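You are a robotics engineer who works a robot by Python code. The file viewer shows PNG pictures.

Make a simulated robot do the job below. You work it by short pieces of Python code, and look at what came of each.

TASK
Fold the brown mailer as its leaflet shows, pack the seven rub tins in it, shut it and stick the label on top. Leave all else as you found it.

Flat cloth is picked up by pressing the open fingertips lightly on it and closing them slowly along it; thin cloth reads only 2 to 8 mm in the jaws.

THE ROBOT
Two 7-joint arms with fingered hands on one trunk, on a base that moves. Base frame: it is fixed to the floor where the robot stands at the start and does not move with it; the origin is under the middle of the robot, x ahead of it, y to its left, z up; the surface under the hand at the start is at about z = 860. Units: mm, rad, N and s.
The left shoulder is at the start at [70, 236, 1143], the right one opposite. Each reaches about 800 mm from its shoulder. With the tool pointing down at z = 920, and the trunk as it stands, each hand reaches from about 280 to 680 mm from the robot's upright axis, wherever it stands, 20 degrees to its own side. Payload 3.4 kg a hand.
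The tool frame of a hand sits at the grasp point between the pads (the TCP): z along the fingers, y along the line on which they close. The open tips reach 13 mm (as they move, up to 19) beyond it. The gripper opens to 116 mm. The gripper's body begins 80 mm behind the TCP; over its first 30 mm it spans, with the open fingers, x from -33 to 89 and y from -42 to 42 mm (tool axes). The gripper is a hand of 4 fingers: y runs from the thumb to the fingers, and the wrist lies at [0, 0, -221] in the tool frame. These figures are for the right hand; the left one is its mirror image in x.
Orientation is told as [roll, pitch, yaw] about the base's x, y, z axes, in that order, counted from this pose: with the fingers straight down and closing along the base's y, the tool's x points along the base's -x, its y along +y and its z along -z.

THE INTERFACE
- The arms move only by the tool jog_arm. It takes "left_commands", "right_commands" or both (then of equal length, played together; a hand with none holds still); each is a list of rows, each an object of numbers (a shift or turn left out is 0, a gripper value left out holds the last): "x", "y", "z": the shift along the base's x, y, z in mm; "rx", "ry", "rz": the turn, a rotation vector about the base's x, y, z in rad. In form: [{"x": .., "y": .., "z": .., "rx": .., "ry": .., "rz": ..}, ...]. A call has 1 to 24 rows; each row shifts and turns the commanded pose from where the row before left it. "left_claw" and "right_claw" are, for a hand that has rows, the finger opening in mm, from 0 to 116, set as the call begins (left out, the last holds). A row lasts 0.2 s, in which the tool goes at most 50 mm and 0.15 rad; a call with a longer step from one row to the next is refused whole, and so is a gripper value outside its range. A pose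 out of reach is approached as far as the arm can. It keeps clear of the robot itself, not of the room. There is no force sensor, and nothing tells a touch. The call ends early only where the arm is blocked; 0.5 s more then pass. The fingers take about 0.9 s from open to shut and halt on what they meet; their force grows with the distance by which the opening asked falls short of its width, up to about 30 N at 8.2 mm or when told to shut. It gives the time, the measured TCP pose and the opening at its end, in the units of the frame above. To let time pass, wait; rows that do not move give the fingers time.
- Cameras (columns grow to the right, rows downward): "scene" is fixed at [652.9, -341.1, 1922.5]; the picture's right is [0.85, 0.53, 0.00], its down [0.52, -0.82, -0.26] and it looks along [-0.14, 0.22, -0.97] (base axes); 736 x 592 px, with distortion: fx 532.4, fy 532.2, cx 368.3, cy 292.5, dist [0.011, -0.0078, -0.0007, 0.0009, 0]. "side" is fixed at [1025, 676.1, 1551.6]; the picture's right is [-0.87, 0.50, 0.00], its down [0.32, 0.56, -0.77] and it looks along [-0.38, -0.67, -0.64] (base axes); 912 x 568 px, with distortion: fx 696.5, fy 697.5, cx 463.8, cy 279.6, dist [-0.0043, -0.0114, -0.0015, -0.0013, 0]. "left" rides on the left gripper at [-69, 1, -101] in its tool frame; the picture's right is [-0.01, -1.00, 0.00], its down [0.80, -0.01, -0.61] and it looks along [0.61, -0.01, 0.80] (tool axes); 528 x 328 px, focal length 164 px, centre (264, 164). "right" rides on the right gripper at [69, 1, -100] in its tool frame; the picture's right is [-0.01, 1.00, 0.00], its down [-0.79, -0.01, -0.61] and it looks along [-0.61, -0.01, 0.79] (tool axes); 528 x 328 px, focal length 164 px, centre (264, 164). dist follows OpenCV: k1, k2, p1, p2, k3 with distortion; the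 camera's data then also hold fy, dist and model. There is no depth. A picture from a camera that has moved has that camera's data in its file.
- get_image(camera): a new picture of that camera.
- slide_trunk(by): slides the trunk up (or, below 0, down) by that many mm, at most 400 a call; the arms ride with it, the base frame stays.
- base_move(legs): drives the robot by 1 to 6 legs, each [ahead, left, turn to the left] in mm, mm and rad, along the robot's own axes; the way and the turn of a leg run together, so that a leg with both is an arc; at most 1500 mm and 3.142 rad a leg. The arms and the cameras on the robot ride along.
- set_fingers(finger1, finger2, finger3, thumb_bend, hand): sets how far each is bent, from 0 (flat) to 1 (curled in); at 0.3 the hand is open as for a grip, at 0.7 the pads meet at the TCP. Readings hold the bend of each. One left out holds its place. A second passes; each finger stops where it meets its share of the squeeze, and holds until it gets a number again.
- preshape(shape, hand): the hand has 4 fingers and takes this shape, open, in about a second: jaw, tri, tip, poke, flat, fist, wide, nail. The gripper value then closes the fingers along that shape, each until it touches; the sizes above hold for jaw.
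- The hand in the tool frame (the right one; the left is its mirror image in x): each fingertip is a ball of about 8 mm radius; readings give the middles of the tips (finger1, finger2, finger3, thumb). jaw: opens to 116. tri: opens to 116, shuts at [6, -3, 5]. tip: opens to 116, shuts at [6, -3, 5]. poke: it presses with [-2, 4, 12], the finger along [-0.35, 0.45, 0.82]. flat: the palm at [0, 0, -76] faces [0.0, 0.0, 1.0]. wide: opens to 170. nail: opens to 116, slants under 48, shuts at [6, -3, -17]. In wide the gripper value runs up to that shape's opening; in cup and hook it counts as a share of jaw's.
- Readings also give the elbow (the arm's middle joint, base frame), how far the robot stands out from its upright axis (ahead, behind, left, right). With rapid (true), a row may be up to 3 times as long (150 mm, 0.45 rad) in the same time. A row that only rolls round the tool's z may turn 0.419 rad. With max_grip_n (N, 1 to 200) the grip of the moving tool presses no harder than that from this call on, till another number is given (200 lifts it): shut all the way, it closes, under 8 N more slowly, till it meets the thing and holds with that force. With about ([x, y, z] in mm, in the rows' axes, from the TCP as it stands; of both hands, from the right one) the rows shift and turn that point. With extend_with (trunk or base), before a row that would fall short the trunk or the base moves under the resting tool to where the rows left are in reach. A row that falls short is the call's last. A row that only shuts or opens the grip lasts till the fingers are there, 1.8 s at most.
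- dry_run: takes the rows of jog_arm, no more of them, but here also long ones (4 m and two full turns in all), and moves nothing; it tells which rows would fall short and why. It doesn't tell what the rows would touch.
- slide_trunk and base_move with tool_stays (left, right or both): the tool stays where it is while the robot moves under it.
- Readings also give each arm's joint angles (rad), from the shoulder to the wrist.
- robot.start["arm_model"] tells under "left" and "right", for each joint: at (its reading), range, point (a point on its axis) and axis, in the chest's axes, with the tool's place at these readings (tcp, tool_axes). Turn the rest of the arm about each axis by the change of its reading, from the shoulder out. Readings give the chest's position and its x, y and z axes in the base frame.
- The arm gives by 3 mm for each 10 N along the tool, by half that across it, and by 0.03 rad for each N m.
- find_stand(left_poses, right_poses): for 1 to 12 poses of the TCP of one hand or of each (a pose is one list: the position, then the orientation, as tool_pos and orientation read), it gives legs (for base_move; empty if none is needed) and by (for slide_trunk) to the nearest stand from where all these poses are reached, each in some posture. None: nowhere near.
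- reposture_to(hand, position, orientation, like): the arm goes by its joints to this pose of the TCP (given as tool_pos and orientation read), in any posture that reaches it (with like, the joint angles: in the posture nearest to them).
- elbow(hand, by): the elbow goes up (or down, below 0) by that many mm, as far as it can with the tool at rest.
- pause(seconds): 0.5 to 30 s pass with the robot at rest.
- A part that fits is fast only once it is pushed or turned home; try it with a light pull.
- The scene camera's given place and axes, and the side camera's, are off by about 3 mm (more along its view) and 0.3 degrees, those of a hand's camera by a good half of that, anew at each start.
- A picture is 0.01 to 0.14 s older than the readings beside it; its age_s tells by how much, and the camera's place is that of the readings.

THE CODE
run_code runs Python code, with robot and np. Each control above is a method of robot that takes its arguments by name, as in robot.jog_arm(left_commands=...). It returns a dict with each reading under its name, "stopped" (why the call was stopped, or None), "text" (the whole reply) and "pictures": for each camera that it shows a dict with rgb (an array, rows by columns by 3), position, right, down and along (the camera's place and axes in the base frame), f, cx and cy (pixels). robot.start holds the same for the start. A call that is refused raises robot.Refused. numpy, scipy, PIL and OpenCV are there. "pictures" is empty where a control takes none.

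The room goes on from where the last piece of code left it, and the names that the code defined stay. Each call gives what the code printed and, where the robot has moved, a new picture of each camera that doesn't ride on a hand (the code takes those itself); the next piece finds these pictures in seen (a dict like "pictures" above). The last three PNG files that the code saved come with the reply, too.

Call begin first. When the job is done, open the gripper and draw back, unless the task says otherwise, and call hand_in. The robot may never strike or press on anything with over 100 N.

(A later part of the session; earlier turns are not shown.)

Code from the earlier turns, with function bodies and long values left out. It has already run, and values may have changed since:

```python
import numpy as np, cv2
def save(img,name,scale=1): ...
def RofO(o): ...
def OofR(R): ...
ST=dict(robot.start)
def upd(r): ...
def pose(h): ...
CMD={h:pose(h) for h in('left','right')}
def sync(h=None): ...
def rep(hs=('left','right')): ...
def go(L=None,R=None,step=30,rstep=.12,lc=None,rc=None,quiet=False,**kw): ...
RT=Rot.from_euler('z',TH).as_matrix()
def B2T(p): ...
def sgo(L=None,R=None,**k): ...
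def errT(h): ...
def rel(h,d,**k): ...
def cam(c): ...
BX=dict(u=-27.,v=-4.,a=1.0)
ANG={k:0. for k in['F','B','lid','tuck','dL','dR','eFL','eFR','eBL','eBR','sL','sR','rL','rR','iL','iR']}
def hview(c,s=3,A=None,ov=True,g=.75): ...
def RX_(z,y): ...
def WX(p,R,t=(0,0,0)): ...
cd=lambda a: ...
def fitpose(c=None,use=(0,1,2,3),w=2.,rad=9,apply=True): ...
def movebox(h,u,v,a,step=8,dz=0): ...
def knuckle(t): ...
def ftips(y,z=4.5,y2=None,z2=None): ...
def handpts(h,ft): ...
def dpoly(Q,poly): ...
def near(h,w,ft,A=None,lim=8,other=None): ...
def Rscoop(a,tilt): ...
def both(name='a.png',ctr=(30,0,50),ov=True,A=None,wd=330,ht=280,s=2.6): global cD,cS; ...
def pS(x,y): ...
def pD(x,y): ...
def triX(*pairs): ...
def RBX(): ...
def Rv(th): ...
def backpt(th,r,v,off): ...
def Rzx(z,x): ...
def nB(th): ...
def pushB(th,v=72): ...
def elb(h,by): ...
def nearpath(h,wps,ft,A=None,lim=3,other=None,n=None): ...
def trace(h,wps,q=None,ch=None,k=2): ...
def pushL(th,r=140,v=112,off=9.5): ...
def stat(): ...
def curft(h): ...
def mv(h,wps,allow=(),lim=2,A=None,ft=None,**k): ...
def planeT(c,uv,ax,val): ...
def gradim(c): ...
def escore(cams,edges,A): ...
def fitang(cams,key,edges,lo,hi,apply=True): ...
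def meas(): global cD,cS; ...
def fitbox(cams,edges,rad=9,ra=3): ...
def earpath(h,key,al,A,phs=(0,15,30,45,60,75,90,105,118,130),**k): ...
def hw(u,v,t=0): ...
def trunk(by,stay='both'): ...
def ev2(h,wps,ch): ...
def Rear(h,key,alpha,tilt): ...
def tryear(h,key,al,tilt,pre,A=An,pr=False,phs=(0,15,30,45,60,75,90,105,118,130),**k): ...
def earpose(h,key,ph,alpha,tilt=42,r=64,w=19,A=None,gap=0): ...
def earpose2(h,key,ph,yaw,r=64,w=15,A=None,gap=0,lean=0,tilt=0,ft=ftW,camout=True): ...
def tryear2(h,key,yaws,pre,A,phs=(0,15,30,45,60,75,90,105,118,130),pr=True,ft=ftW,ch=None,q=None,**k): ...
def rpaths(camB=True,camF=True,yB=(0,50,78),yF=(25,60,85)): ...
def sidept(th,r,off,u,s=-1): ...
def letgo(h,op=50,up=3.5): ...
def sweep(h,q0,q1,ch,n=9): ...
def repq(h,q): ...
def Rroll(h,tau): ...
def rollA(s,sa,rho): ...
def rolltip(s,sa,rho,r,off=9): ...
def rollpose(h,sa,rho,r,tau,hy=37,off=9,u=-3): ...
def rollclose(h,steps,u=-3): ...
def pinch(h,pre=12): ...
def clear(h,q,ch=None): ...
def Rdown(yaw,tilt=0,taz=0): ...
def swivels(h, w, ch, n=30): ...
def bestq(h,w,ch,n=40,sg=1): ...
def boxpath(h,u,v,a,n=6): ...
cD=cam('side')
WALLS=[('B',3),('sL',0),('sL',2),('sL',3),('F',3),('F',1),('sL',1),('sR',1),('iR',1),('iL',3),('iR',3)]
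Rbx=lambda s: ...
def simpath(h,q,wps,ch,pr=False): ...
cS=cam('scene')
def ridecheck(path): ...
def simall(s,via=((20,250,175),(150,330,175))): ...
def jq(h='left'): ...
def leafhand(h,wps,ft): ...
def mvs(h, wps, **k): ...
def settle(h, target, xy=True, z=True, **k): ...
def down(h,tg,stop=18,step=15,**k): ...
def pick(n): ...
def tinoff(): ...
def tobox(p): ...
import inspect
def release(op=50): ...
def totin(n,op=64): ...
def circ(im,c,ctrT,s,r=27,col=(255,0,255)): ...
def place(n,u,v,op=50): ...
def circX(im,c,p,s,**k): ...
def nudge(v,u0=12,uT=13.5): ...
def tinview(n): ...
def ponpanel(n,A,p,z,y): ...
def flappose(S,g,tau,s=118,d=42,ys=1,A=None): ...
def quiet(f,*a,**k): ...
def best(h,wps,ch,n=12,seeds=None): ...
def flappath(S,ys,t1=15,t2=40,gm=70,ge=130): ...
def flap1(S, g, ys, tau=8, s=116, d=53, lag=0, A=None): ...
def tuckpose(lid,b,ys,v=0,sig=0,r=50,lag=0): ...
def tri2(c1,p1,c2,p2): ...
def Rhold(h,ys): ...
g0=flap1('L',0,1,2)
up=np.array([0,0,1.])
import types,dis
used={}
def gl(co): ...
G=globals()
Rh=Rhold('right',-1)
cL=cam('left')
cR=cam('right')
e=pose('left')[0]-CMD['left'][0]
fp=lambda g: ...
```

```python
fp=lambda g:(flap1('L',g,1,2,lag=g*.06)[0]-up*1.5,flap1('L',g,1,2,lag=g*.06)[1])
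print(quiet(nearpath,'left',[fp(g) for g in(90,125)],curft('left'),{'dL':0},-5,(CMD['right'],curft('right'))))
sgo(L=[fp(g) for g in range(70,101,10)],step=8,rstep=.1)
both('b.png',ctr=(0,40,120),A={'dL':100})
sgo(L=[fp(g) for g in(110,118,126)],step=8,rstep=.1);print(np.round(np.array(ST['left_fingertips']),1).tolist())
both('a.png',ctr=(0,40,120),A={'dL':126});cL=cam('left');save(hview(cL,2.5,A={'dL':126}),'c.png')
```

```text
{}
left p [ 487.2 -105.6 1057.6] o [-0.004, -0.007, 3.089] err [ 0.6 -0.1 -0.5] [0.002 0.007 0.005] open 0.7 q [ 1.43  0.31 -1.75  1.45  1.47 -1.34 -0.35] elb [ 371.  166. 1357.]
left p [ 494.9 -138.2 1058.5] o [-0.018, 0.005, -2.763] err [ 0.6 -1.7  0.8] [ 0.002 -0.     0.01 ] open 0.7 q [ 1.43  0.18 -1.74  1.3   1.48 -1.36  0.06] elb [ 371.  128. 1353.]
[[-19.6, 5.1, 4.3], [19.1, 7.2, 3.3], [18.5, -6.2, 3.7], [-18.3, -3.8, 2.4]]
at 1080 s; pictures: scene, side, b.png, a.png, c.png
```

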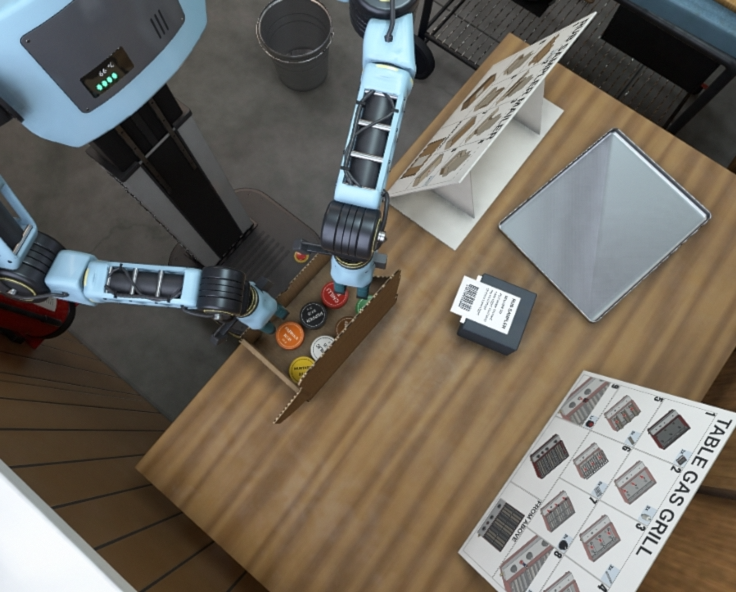

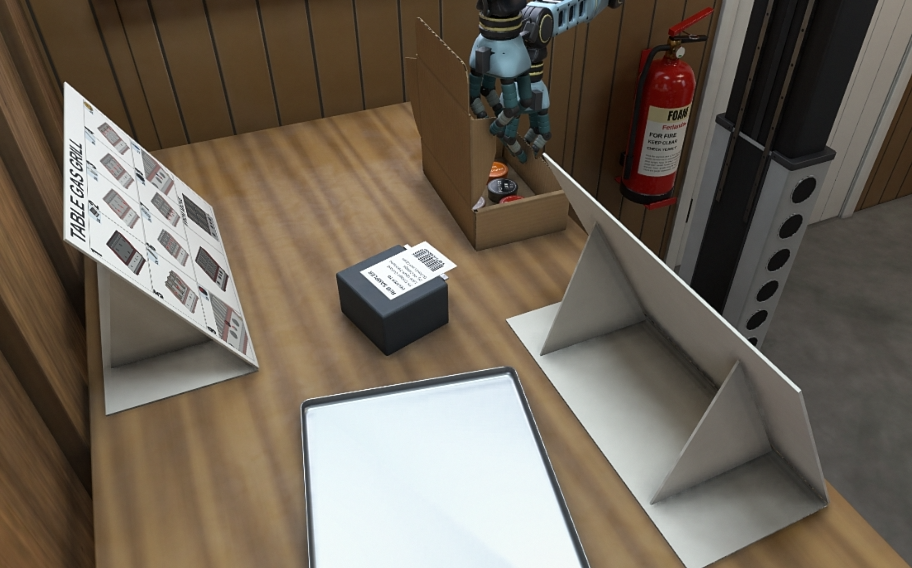

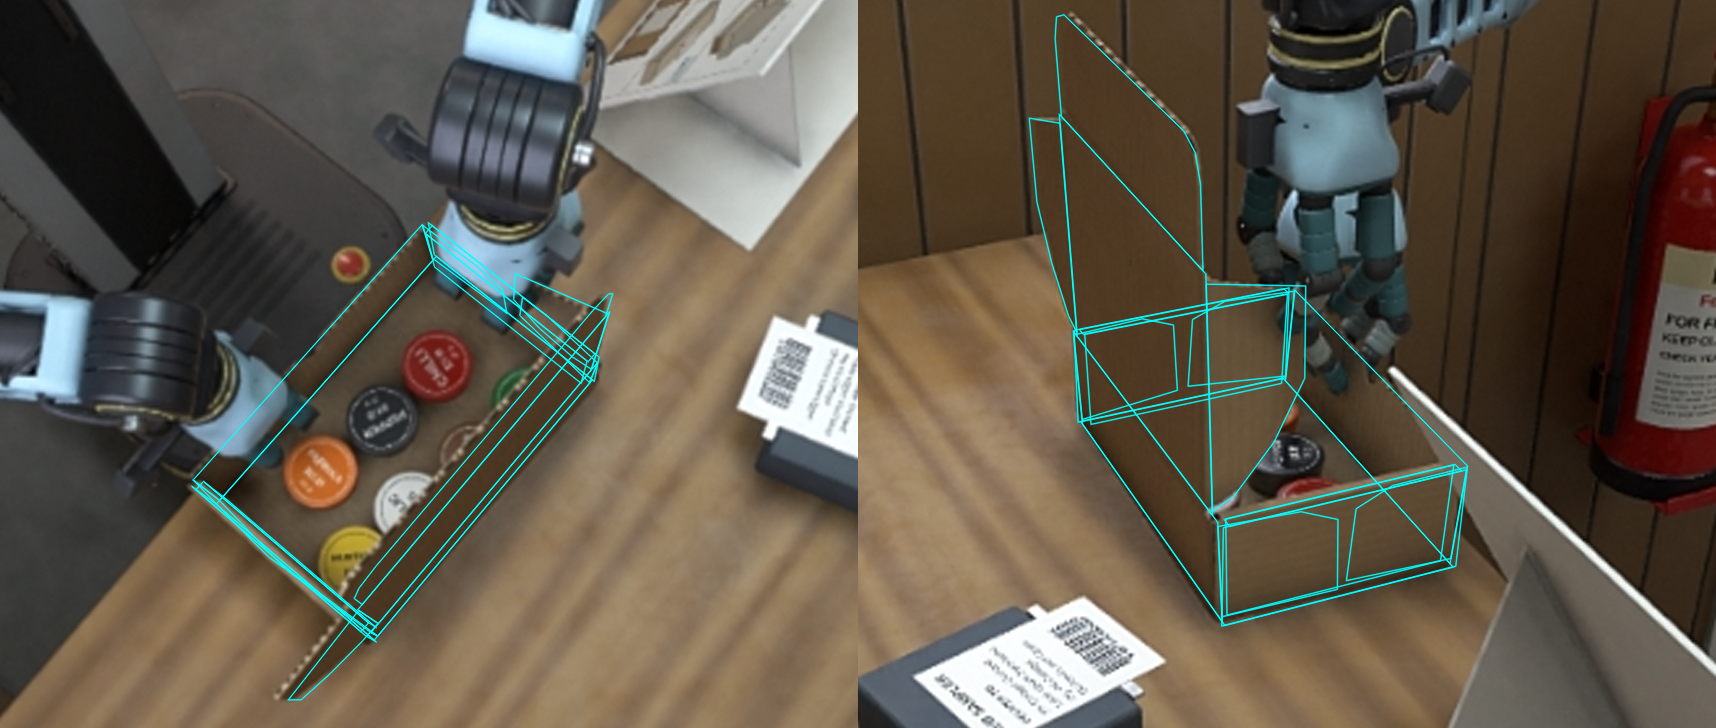

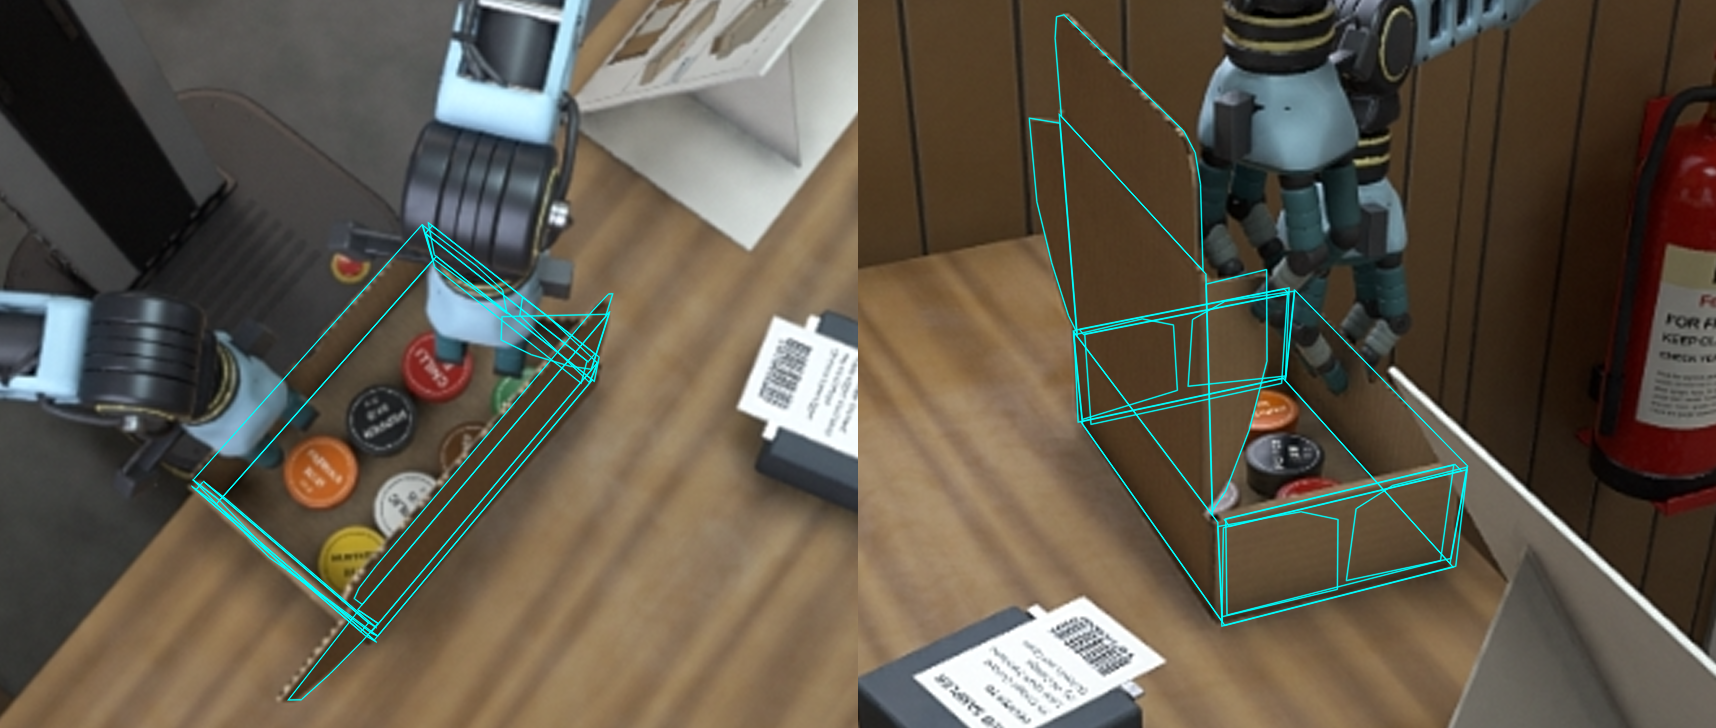

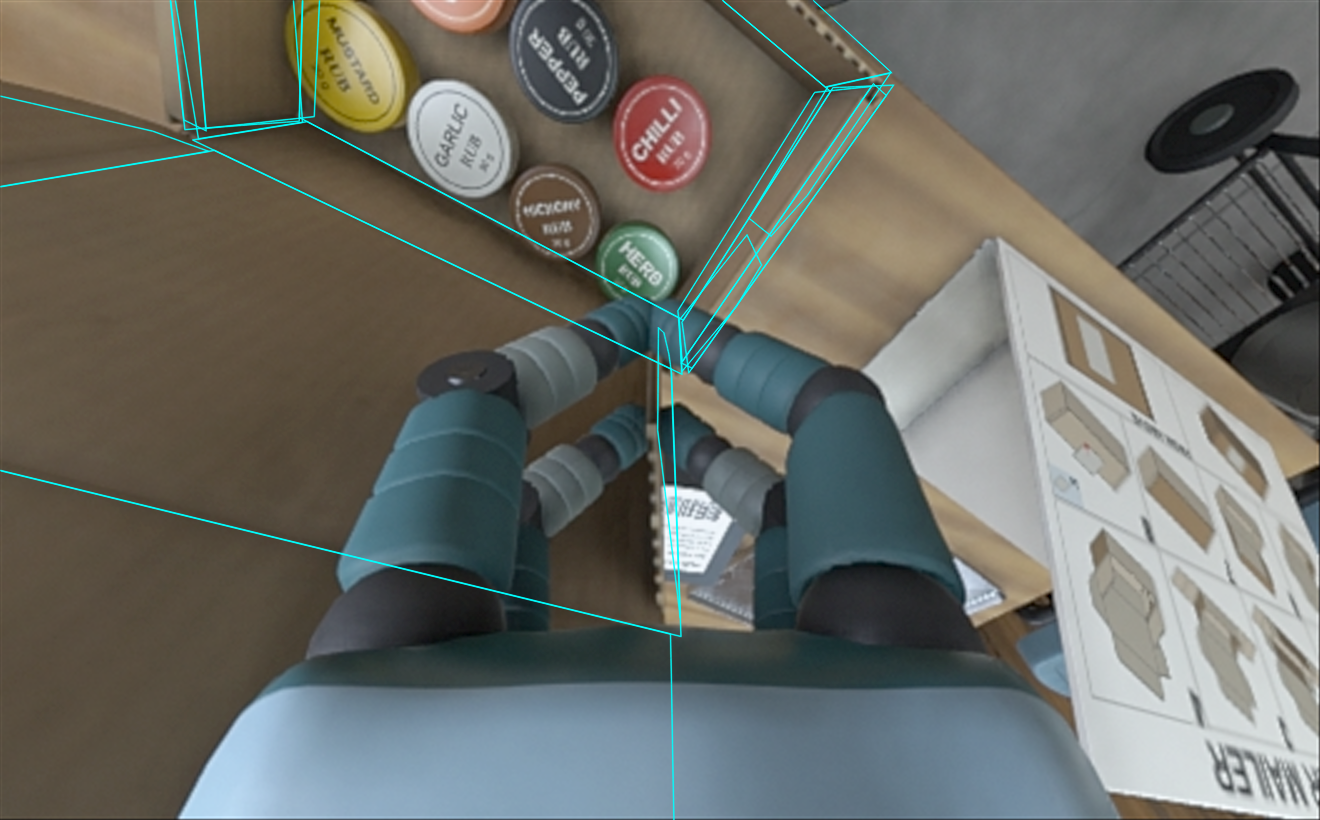

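```python
sgo(L=[fp(131)],step=8,rstep=.1,quiet=True);upd(robot.pause(seconds=.5))
sgo(L=[fp(g) for g in(120,110,100,92,86)],step=8,rstep=.1,quiet=True)
go(L=[(None,None)],lc=30,quiet=True);upd(robot.pause(seconds=.8))
rel('left',(0,0,40),step=15,quiet=True)
cL=cam('left');both('a.png',ctr=(0,40,120),A={'dL':85});fitbox([cS,cD],WALLS,6,3)
print(fitang([cS,cD],'lid',[('tuck',3),('dR',4),('dR',3)],-8,12),fitang([cS,cD],'dL',[('dL',2),('dL',3),('dL',4)],60,110))
both('a.png',ctr=(0,40,120));save(hview(cL,2.5),'c.png')
```

```text
box {'u': -59.8, 'v': 58.9, 'a': -2.0}
(2.5, 2.83) (84.5, 2.05)
at 1087 s; pictures: scene, side, a.png, c.png
```

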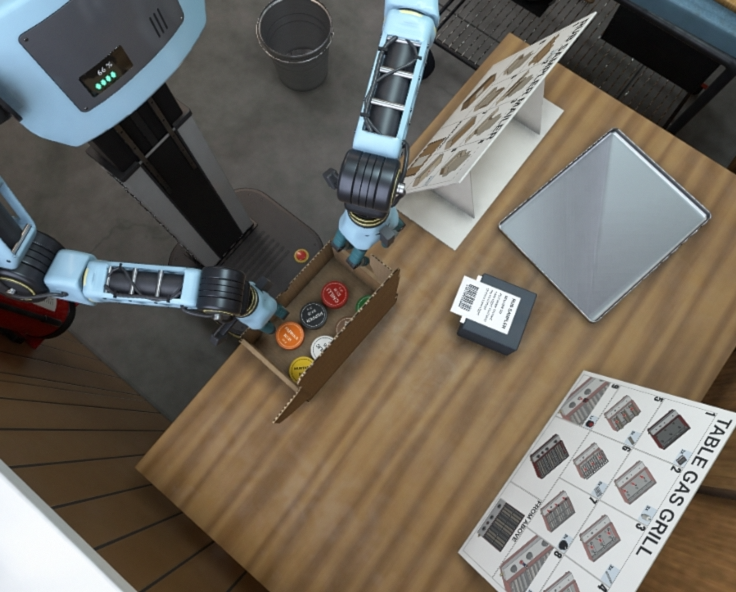

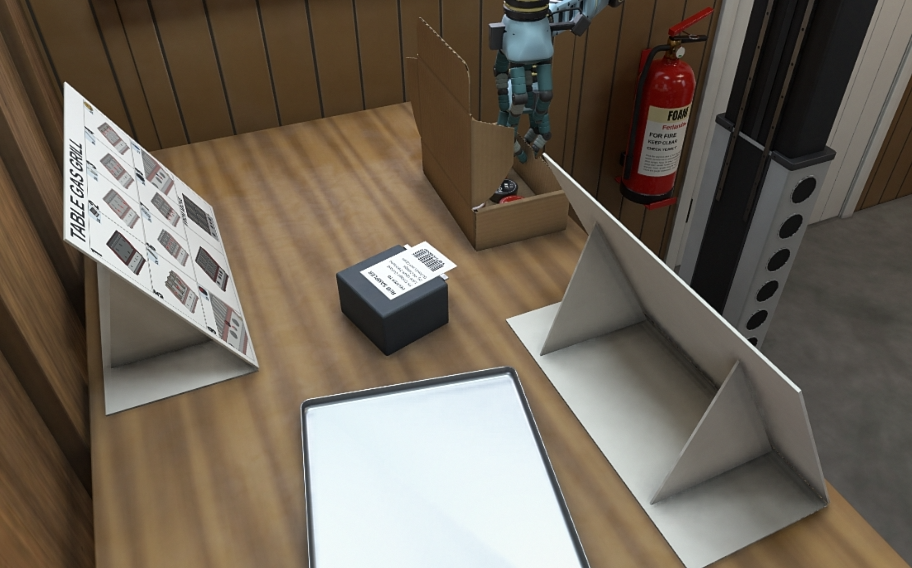

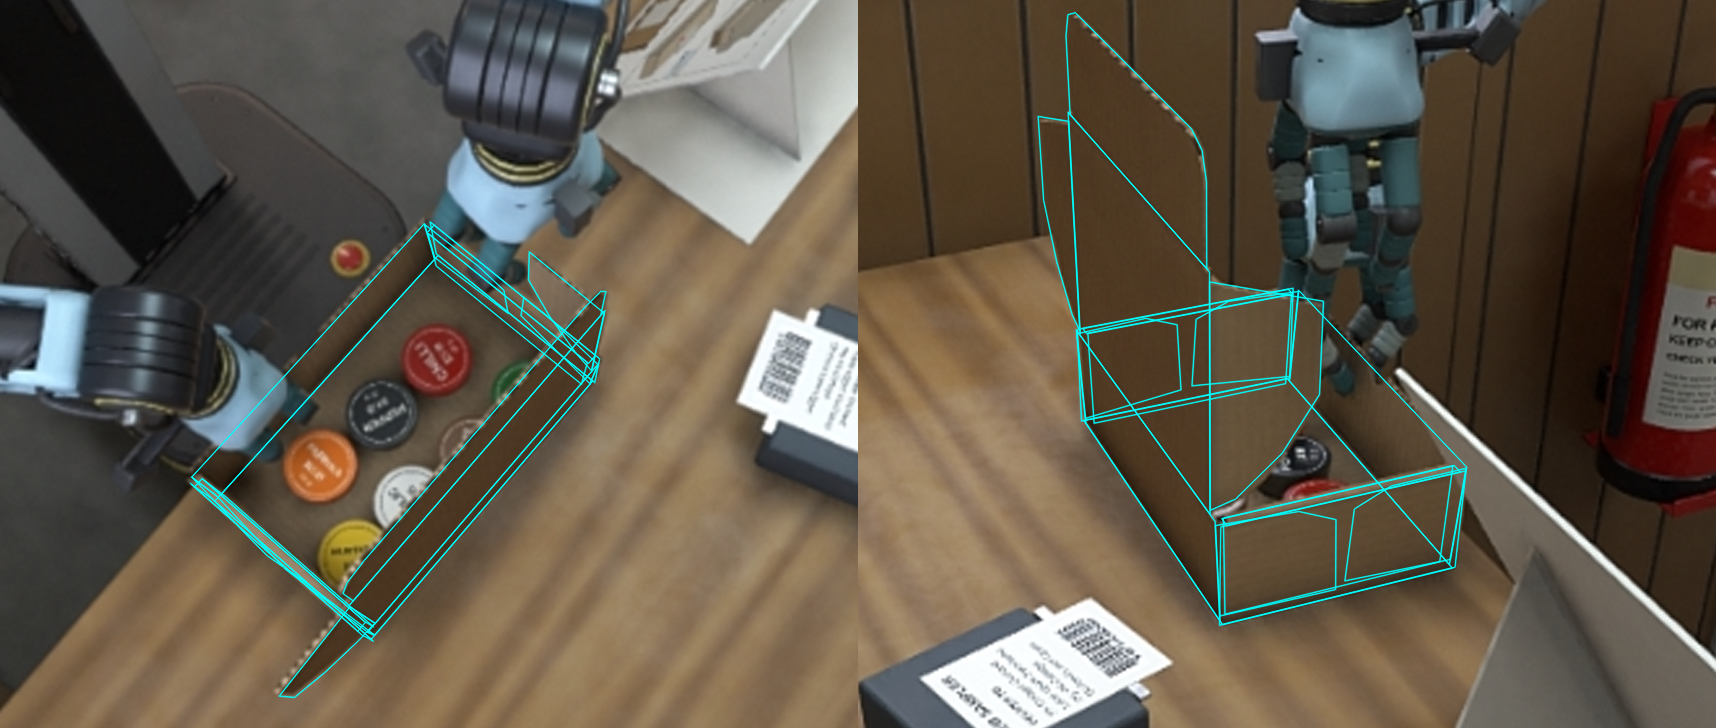

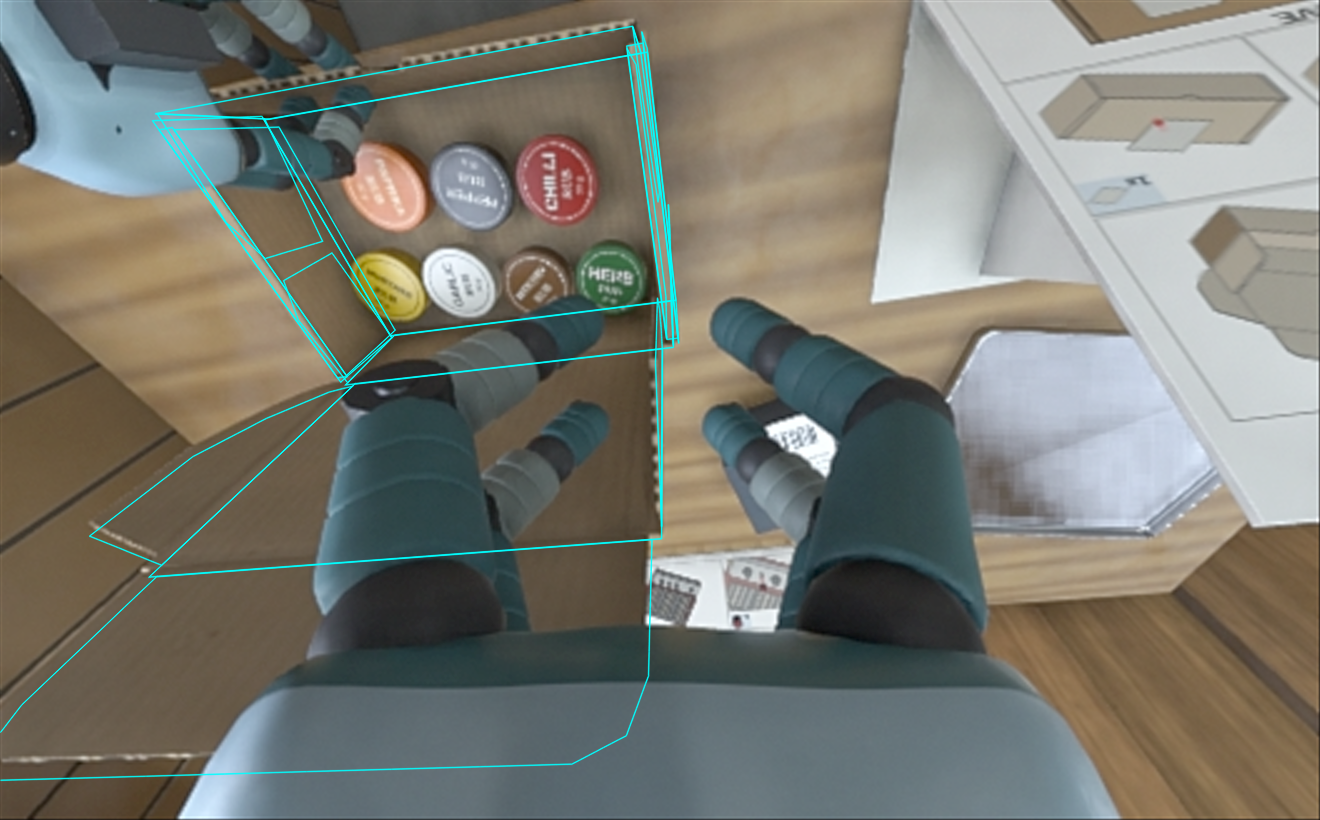

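```python
B0=dict(BX);LIDCHK=False
for vv in(59,100):
    BX.update(v=vv,a=0)
    g0R=flap1('R',0,1,2)
    wps=[WX((-83,-55,130),Rh),WX((-40,-191,280),g0R[1]),(g0R[0]+up*60,g0R[1])]+[flap1('R',g,1,2,lag=g*.06) for g in np.linspace(0,130,11)]
    print(vv);trace('right',wps,k=4)
BX.update(B0)
```

```text
59
    [ 0.01  0.36 -0.51  1.87  0.4  -1.55 -2.53] True ('tab', 101) [-425. -183.  277.]
    [ 0.09  0.38 -0.43  2.04  0.5  -1.8  -2.51] True ('sill', 135) [-404. -192.  283.]
    [ 0.27  0.55 -0.35  2.07  0.75 -1.97 -2.5 ] True ('sill', 92) [-365. -235.  315.]
    [ 0.55  0.86 -0.46  2.01  1.12 -1.97 -2.44] True ('sill', 54) [-333. -299.  392.]
    [ 0.78  0.68 -0.6   1.6   0.99 -1.91 -2.63] True ('sill', 89) [-280. -260.  397.]
    [ 0.85  0.57 -0.68  1.31  0.91 -1.77 -2.75] True ('sill', 112) [-259. -233.  396.]
    [ 0.75  0.59 -0.64  1.39  0.88 -1.75 -2.52] True ('sill', 101) [-275. -238.  380.]
    [ 0.67  0.6  -0.59  1.52  0.85 -1.78 -2.19] True ('sill', 93) [-290. -241.  368.]
    [ 0.59  0.58 -0.54  1.62  0.8  -1.82 -1.86] True ('sill', 93) [-301. -238.  355.]
    [ 0.54  0.53 -0.51  1.69  0.73 -1.87 -1.55] True ('sill', 102) [-308. -227.  342.]
    [ 0.51  0.46 -0.49  1.72  0.65 -1.91 -1.25] True ('sill', 119) [-309. -209.  331.]
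    [ 0.5   0.36 -0.48  1.71  0.56 -1.95 -0.97] True ('sill', 141) [-306. -186.  322.]
    [ 0.52  0.26 -0.47  1.66  0.46 -1.98 -0.71] True ('sill', 168) [-300. -159.  318.]
    [ 0.54  0.19 -0.46  1.6   0.39 -1.99 -0.52] True ('sill', 188) [-293. -139.  318.]
100
    [ 0.02  0.34 -0.53  1.87  0.38 -1.56 -2.52] True ('tab', 101) [-423. -177.  275.]
    [ 0.14  0.29 -0.52  2.    0.42 -1.82 -2.46] True ('sill', 163) [-393. -164.  277.]
    [ 0.32  0.46 -0.45  2.06  0.69 -2.   -2.42] True ('sill', 116) [-351. -211.  308.]
    [ 0.63  0.77 -0.56  2.01  1.1  -1.99 -2.34] True ('sill', 65) [-313. -280.  385.]
    [ 0.82  0.61 -0.67  1.61  0.99 -1.92 -2.53] True ('sill', 103) [-267. -243.  395.]
    [ 0.87  0.51 -0.74  1.32  0.91 -1.77 -2.66] True ('sill', 126) [-250. -217.  395.]
    [ 0.78  0.53 -0.71  1.4   0.87 -1.75 -2.43] True ('sill', 116) [-265. -222.  379.]
    [ 0.7   0.53 -0.66  1.52  0.84 -1.79 -2.1 ] True ('sill', 109) [-279. -225.  366.]
    [ 0.63  0.51 -0.62  1.61  0.78 -1.83 -1.77] True ('sill', 110) [-289. -220.  353.]
    [ 0.58  0.46 -0.59  1.68  0.71 -1.88 -1.46] True ('sill', 120) [-295. -208.  341.]
    [ 0.56  0.38 -0.58  1.69  0.63 -1.92 -1.17] True ('sill', 139) [-296. -189.  330.]
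    [ 0.55  0.29 -0.56  1.67  0.54 -1.95 -0.89] True ('sill', 163) [-294. -164.  323.]
    [ 0.56  0.19 -0.55  1.61  0.44 -1.97 -0.63] True ('sill', 189) [-290. -138.  320.]
    [ 0.57  0.12 -0.53  1.55  0.37 -1.97 -0.45] True ('sill', 209) [-284. -118.  322.]
at 1087 s; pictures: none, as the robot has not moved
```

```python
Lh=Rhold('left',-1)
rel('left',(-25,0,25),step=20,quiet=True)
wL=[WX((-60,190,250),RX_((0,-.05,-1),(-.7,-.7,0))),WX((-95,190,210),Lh)]
trace('left',wL+[WX((-84,95,110),Lh),WX((-84,95,50),Lh)],k=4)
mvs('left',wL,step=30)
rel('right',(0,0,5),step=3,quiet=True)
movebox('right',-60,95,0,step=7)
letgo('right',op=32,up=0)
mv('right',[(CMD['right'][0]+up*55,None)],step=15,allow=('F-',),quiet=True)
both('a.png',ctr=(0,0,120));fitbox([cS,cD],WALLS,6,3);both('a.png',ctr=(0,0,120))
```

```text
[ 1.55  0.49 -1.71  1.74  1.53 -1.41 -0.58] True ('leaf', 152) [-198.  476.  527.]
    [ 1.54  0.66 -1.73  1.92  1.5  -1.37 -0.94] True ('leaf', 136) [-219.  518.  526.]
    [ 1.53  0.78 -1.77  2.04  1.44 -1.31 -1.3 ] True ('leaf', 133) [-238.  544.  522.]
    [ 1.5   0.84 -1.83  2.13  1.34 -1.21 -1.64] True ('leaf', 137) [-250.  557.  515.]
    [ 1.41  0.72 -1.88  2.06  1.22 -1.11 -1.75] True ('leaf', 136) [-233.  533.  493.]
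    [ 1.27  0.44 -1.91  1.79  1.12 -1.04 -1.67] True ('leaf', 137) [-208.  464.  451.]
    [ 1.16  0.37 -1.96  1.62  1.05 -0.93 -1.7 ] True ('tab', 81) [-215.  447.  421.]
right p [ 368.1 -222.8  910.6] o [-0.066, -0.15, 1.474] err [-1.7 -0.8  0.6] [ 0.001  0.003 -0.004] open 0.1 q [ 0.05  0.29 -0.6   1.78  0.35 -1.51 -2.52] elb [  78. -397. 1132.]
box {'u': -60.8, 'v': 95.7, 'a': -1.2}
at 1097 s; pictures: scene, side, a.png
```

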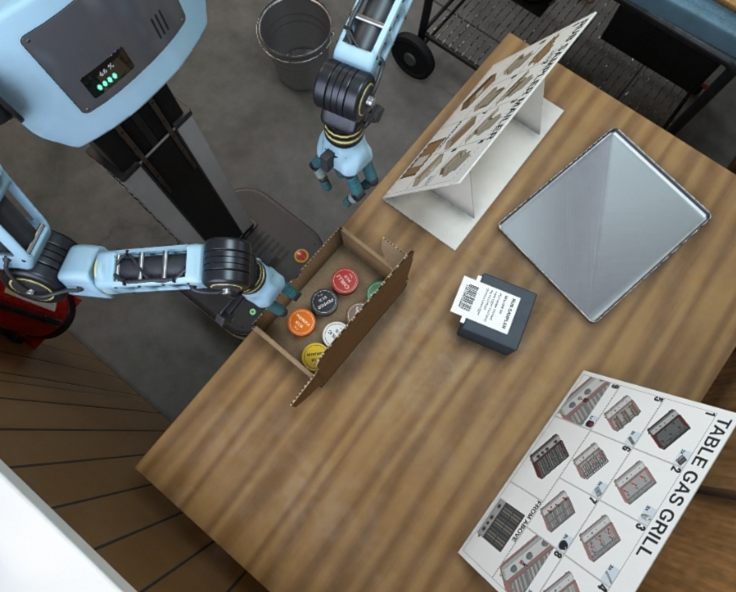

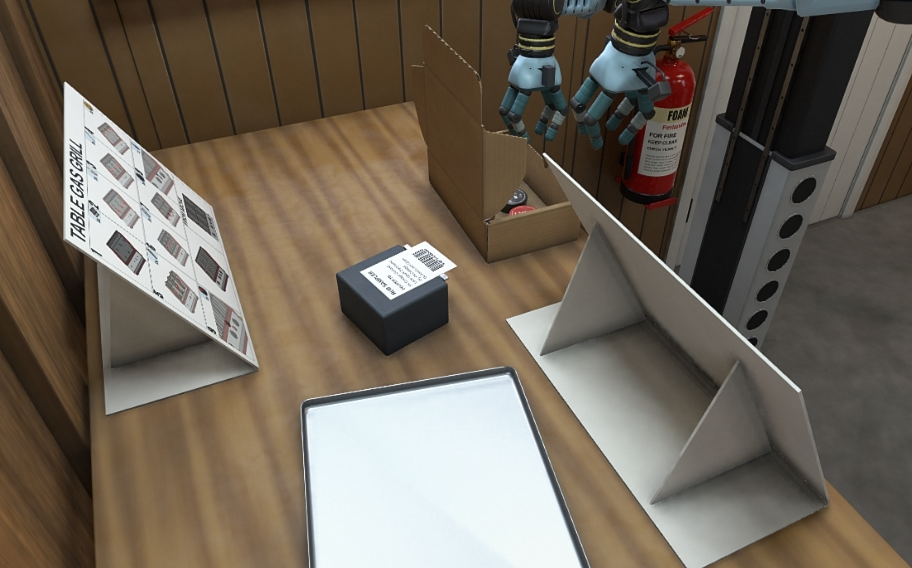

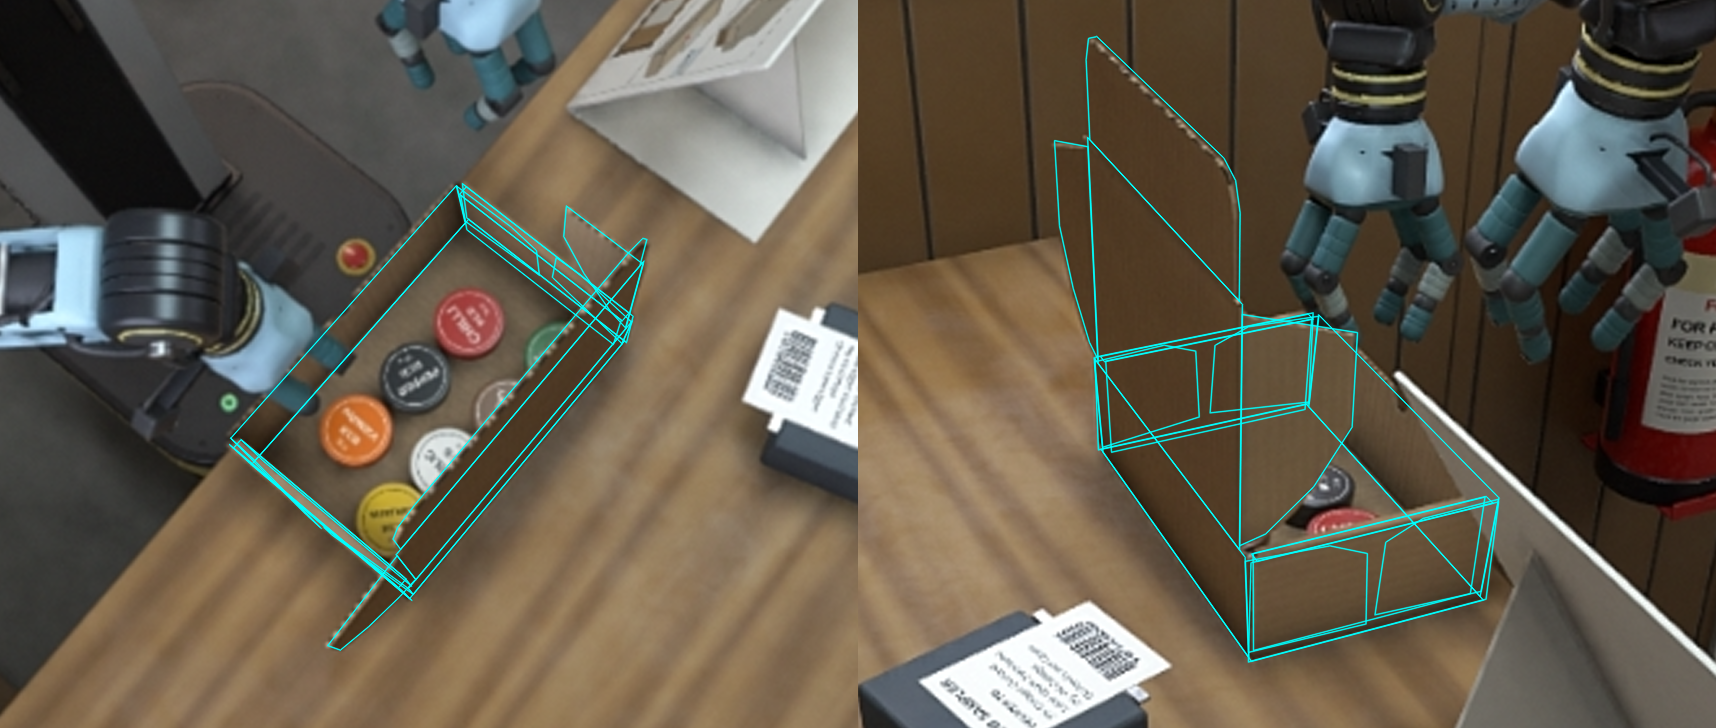

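```python
LIDCHK=True
Rh=Rhold('right',-1);Lh=Rhold('left',-1)
mvs('right',[WX((-70,-90,150),Rh)],step=25)
elb('right',110)
g0R=flap1('R',0,1,2)
wps=[WX((-30,-160,230),g0R[1]),WX((20,-191,270),g0R[1]),(g0R[0]+up*65,g0R[1])]
LIDCHK=False
trace('right',wps+[flap1('R',g,1,2,lag=g*.06) for g in np.linspace(0,130,11)],k=3)
LIDCHK=True
```

```text
right elbowT [-312. -285.  390.] [ 0.72  0.83 -1.18  2.04  0.96 -1.4  -2.02] ('sill', 65)
    [ 0.75  0.85 -1.16  2.04  1.02 -1.44 -2.05] True ('sill', 67) [-308. -288.  398.]
    [ 0.87  0.89 -1.09  1.98  1.18 -1.6  -2.15] True ('sill', 78) [-298. -297.  423.]
    [ 0.98  0.88 -1.03  1.83  1.27 -1.7  -2.29] True ('wall', 87) [-285. -295.  442.]
    [ 1.09  0.75 -1.04  1.53  1.25 -1.71 -2.46] True ('wall', 114) [-254. -268.  448.]
    [ 1.06  0.67 -1.08  1.36  1.19 -1.61 -2.54] True ('sill', 120) [-246. -249.  435.]
    [ 1.    0.69 -1.08  1.4   1.16 -1.57 -2.38] True ('sill', 110) [-254. -254.  425.]
    [ 0.96  0.72 -1.06  1.5   1.15 -1.58 -2.12] True ('sill', 101) [-263. -262.  420.]
    [ 0.92  0.74 -1.04  1.58  1.13 -1.6  -1.85] True ('sill', 95) [-270. -266.  416.]
    [ 0.89  0.74 -1.03  1.65  1.1  -1.61 -1.59] True ('sill', 91) [-274. -266.  410.]
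    [ 0.86  0.73 -1.01  1.69  1.07 -1.64 -1.33] True ('sill', 90) [-275. -263.  404.]
    [ 0.84  0.69 -1.    1.72  1.03 -1.66 -1.08] True ('sill', 93) [-274. -255.  397.]
    [ 0.83  0.64 -0.99  1.72  1.   -1.7  -0.84] True ('sill', 99) [-270. -244.  390.]
    [ 0.82  0.58 -0.98  1.7   0.96 -1.73 -0.61] True ('sill', 109) [-265. -230.  383.]
    [ 0.82  0.51 -0.97  1.66  0.92 -1.75 -0.4 ] True ('sill', 123) [-259. -214.  378.]
    [ 0.83  0.44 -0.95  1.6   0.87 -1.78 -0.2 ] True ('sill', 139) [-252. -195.  374.]
    [ 0.83  0.42 -0.95  1.58  0.86 -1.78 -0.13] True ('sill', 145) [-250. -189.  373.]
at 1100 s; pictures: scene, side
```

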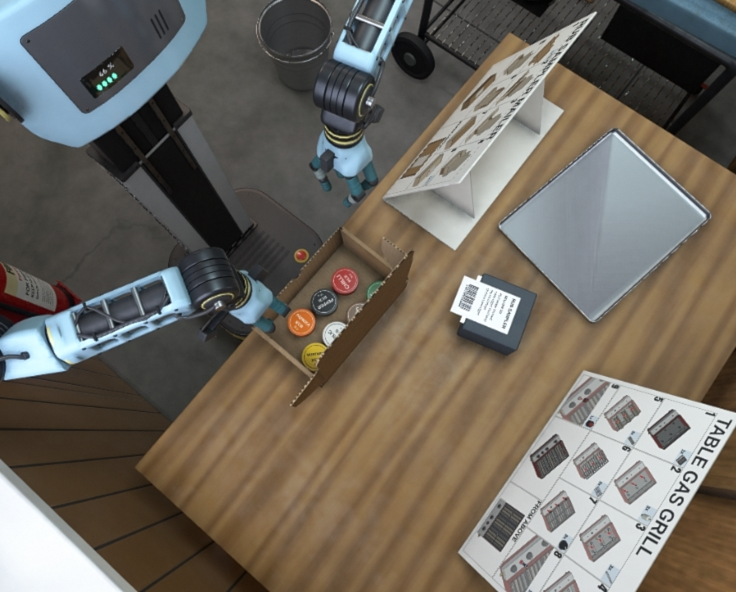

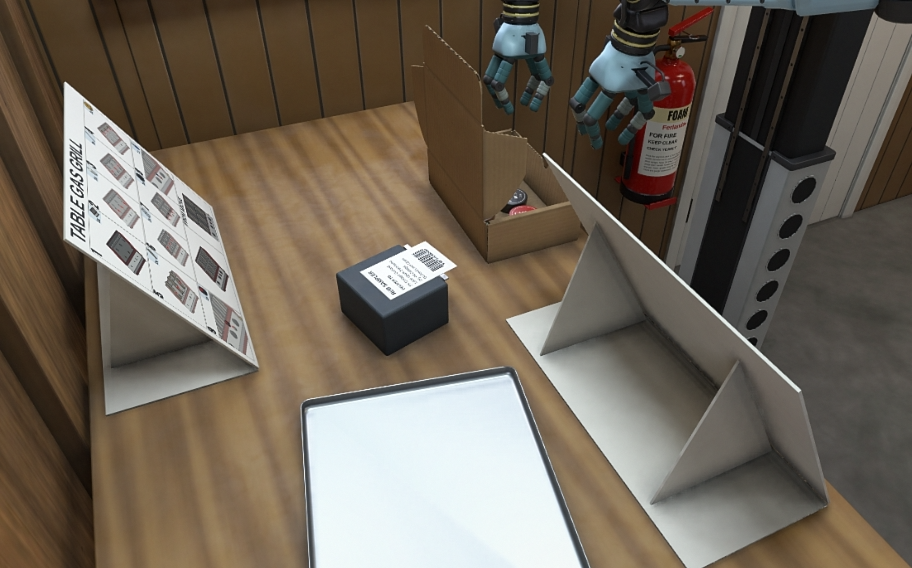

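```python
for w_ in wps+[(g0R[0]+up*40,g0R[1])]:
    mvs('right',[w_],step=30);print(clear('right',jq('right')),np.round(B2T(ST['right_elbow'])))
mvs('left',[WX((-88,55,125),Lh)],step=30);mv('left',[WX((-85,55,88),Lh)],step=15);rep(['right'])
cL=cam('left');cR=cam('right');save(np.vstack([hview(cL,2.2),hview(cR,2.2)]),'b.png');both('a.png',ctr=(0,0,120))
```

```text
('wall', 82) [-296. -302.  432.]
('wall', 88) [-281. -293.  448.]
('sill', 126) [-243. -257.  450.]
('sill', 119) [-248. -259.  439.]
left p [ 381.5 -113.6  947.2] o [-0.064, 0.148, 1.45] err [-1.2 -1.1 -0.8] [0.001 0.005 0.004] open 30.8 q [ 1.22  0.41 -1.93  1.75  1.07 -1.01 -1.63] elb [ 350.  196. 1302.]
right p [ 520.5 -379.6 1097.6] o [0.01, -0.035, 1.446] err [-1.  -1.4  0.4] [0.    0.001 0.001] open 32.6 q [ 1.07  0.69 -1.06  1.41  1.2  -1.66 -2.52] elb [ 238. -508. 1305.]
at 1107 s; pictures: scene, side, b.png, a.png
```

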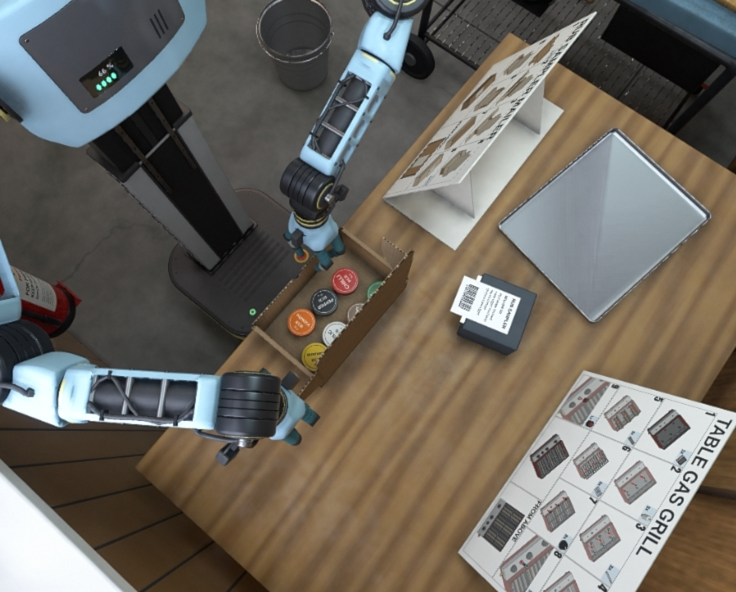

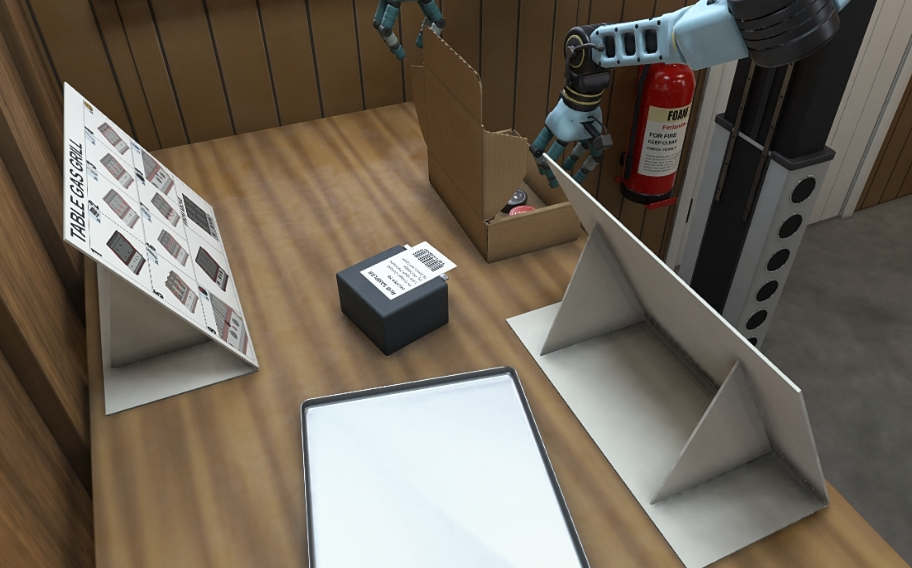

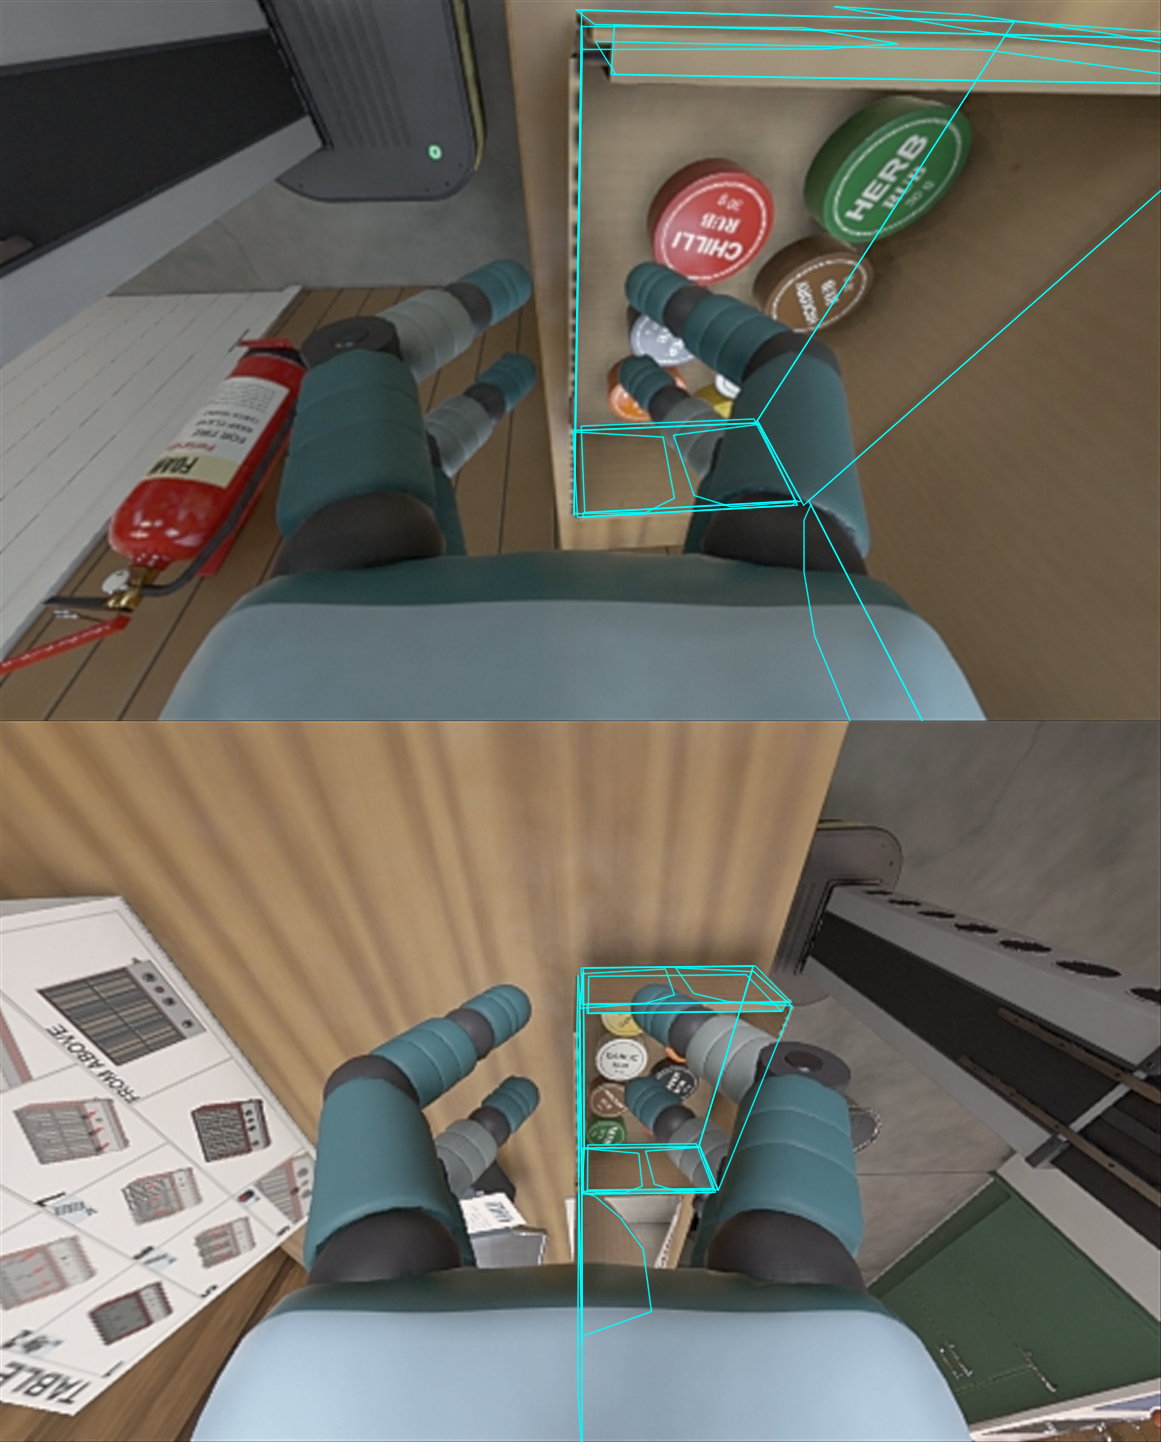

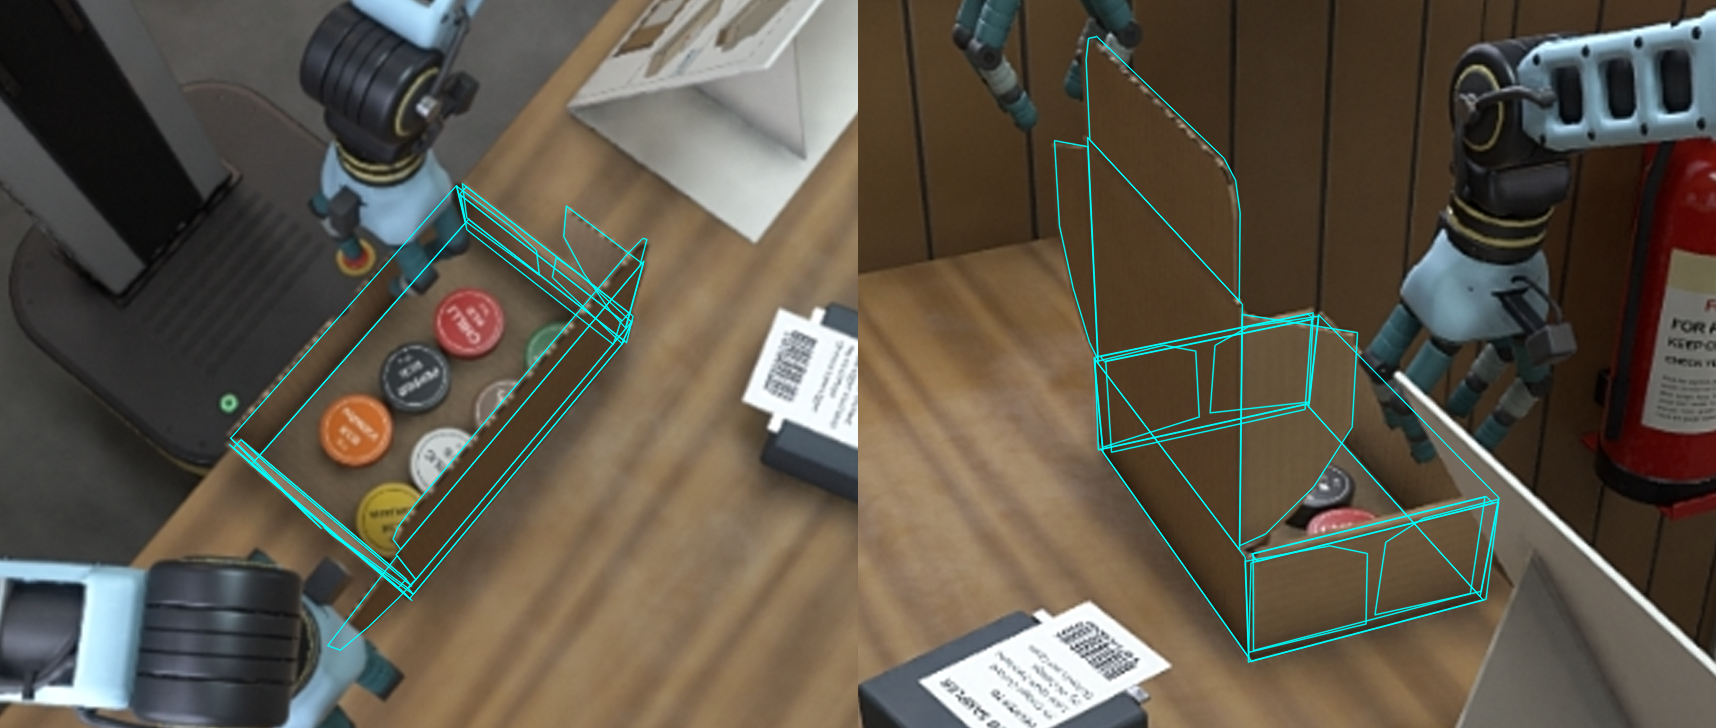

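```python
mv('left',[WX((-84,55,50),Lh)],step=10,quiet=True,allow=('F-',))
pinch('left',12);rel('left',(0,0,-5),step=3,quiet=True);print('hold',ST['left_opening'],np.round(errT('left'),1))
e=pose('right')[0]-CMD['right'][0];CMD['right']=(CMD['right'][0]+.7*e,CMD['right'][1])
def fr(g,dz=1.5):
    p_,R_=flap1('R',g,1,2,lag=g*.06);return p_-up*dz*min(g/30,1),R_
mv('right',[fr(0)],step=10,quiet=True,allow=('dR',));print('right err',np.round(errT('right'),1))
pinch('right',10);print(np.round(np.array(ST['right_fingertips']),1).tolist())
LIDCHK=False
sgo(R=[fr(g) for g in range(10,51,10)],step=8,rstep=.1);print(clear('right',jq('right')))
both('b.png',ctr=(0,-40,120),A={'dR':50})
sgo(R=[fr(g) for g in range(60,101,10)],step=8,rstep=.1);print(clear('right',jq('right')))
both('a.png',ctr=(0,-40,120),A={'dR':100});cR=cam('right');save(hview(cR,2.5,A={'dR':100}),'c.png')
```

```text
hold 2.0 [-1.  -1.4  3. ]
right err [-0.4 -0.3  0.3]
[[18.7, 5.4, 3.7], [-19.3, 6.3, 2.2], [-19.0, -5.5, 3.9], [18.5, -4.7, 3.2]]
right p [ 469.7 -348.1 1056.9] o [0.002, -0.032, 0.622] err [-0.8 -1.6  0.7] [-0.001 -0.005 -0.003] open 0.2 q [ 0.89  0.75 -1.04  1.68  1.09 -1.61 -1.52] elb [ 208. -520. 1272.]
('sill', 91)
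right p [ 461.4 -287.6 1058.1] o [-0.003, -0.026, -0.2] err [ 0.2 -0.4  1.8] [-0.002  0.001 -0.005] open 0.2 q [ 0.83  0.58 -0.99  1.71  0.96 -1.73 -0.59] elb [ 225. -482. 1245.]
('sill', 111)
at 1124 s; pictures: scene, side, b.png, a.png, c.png
```

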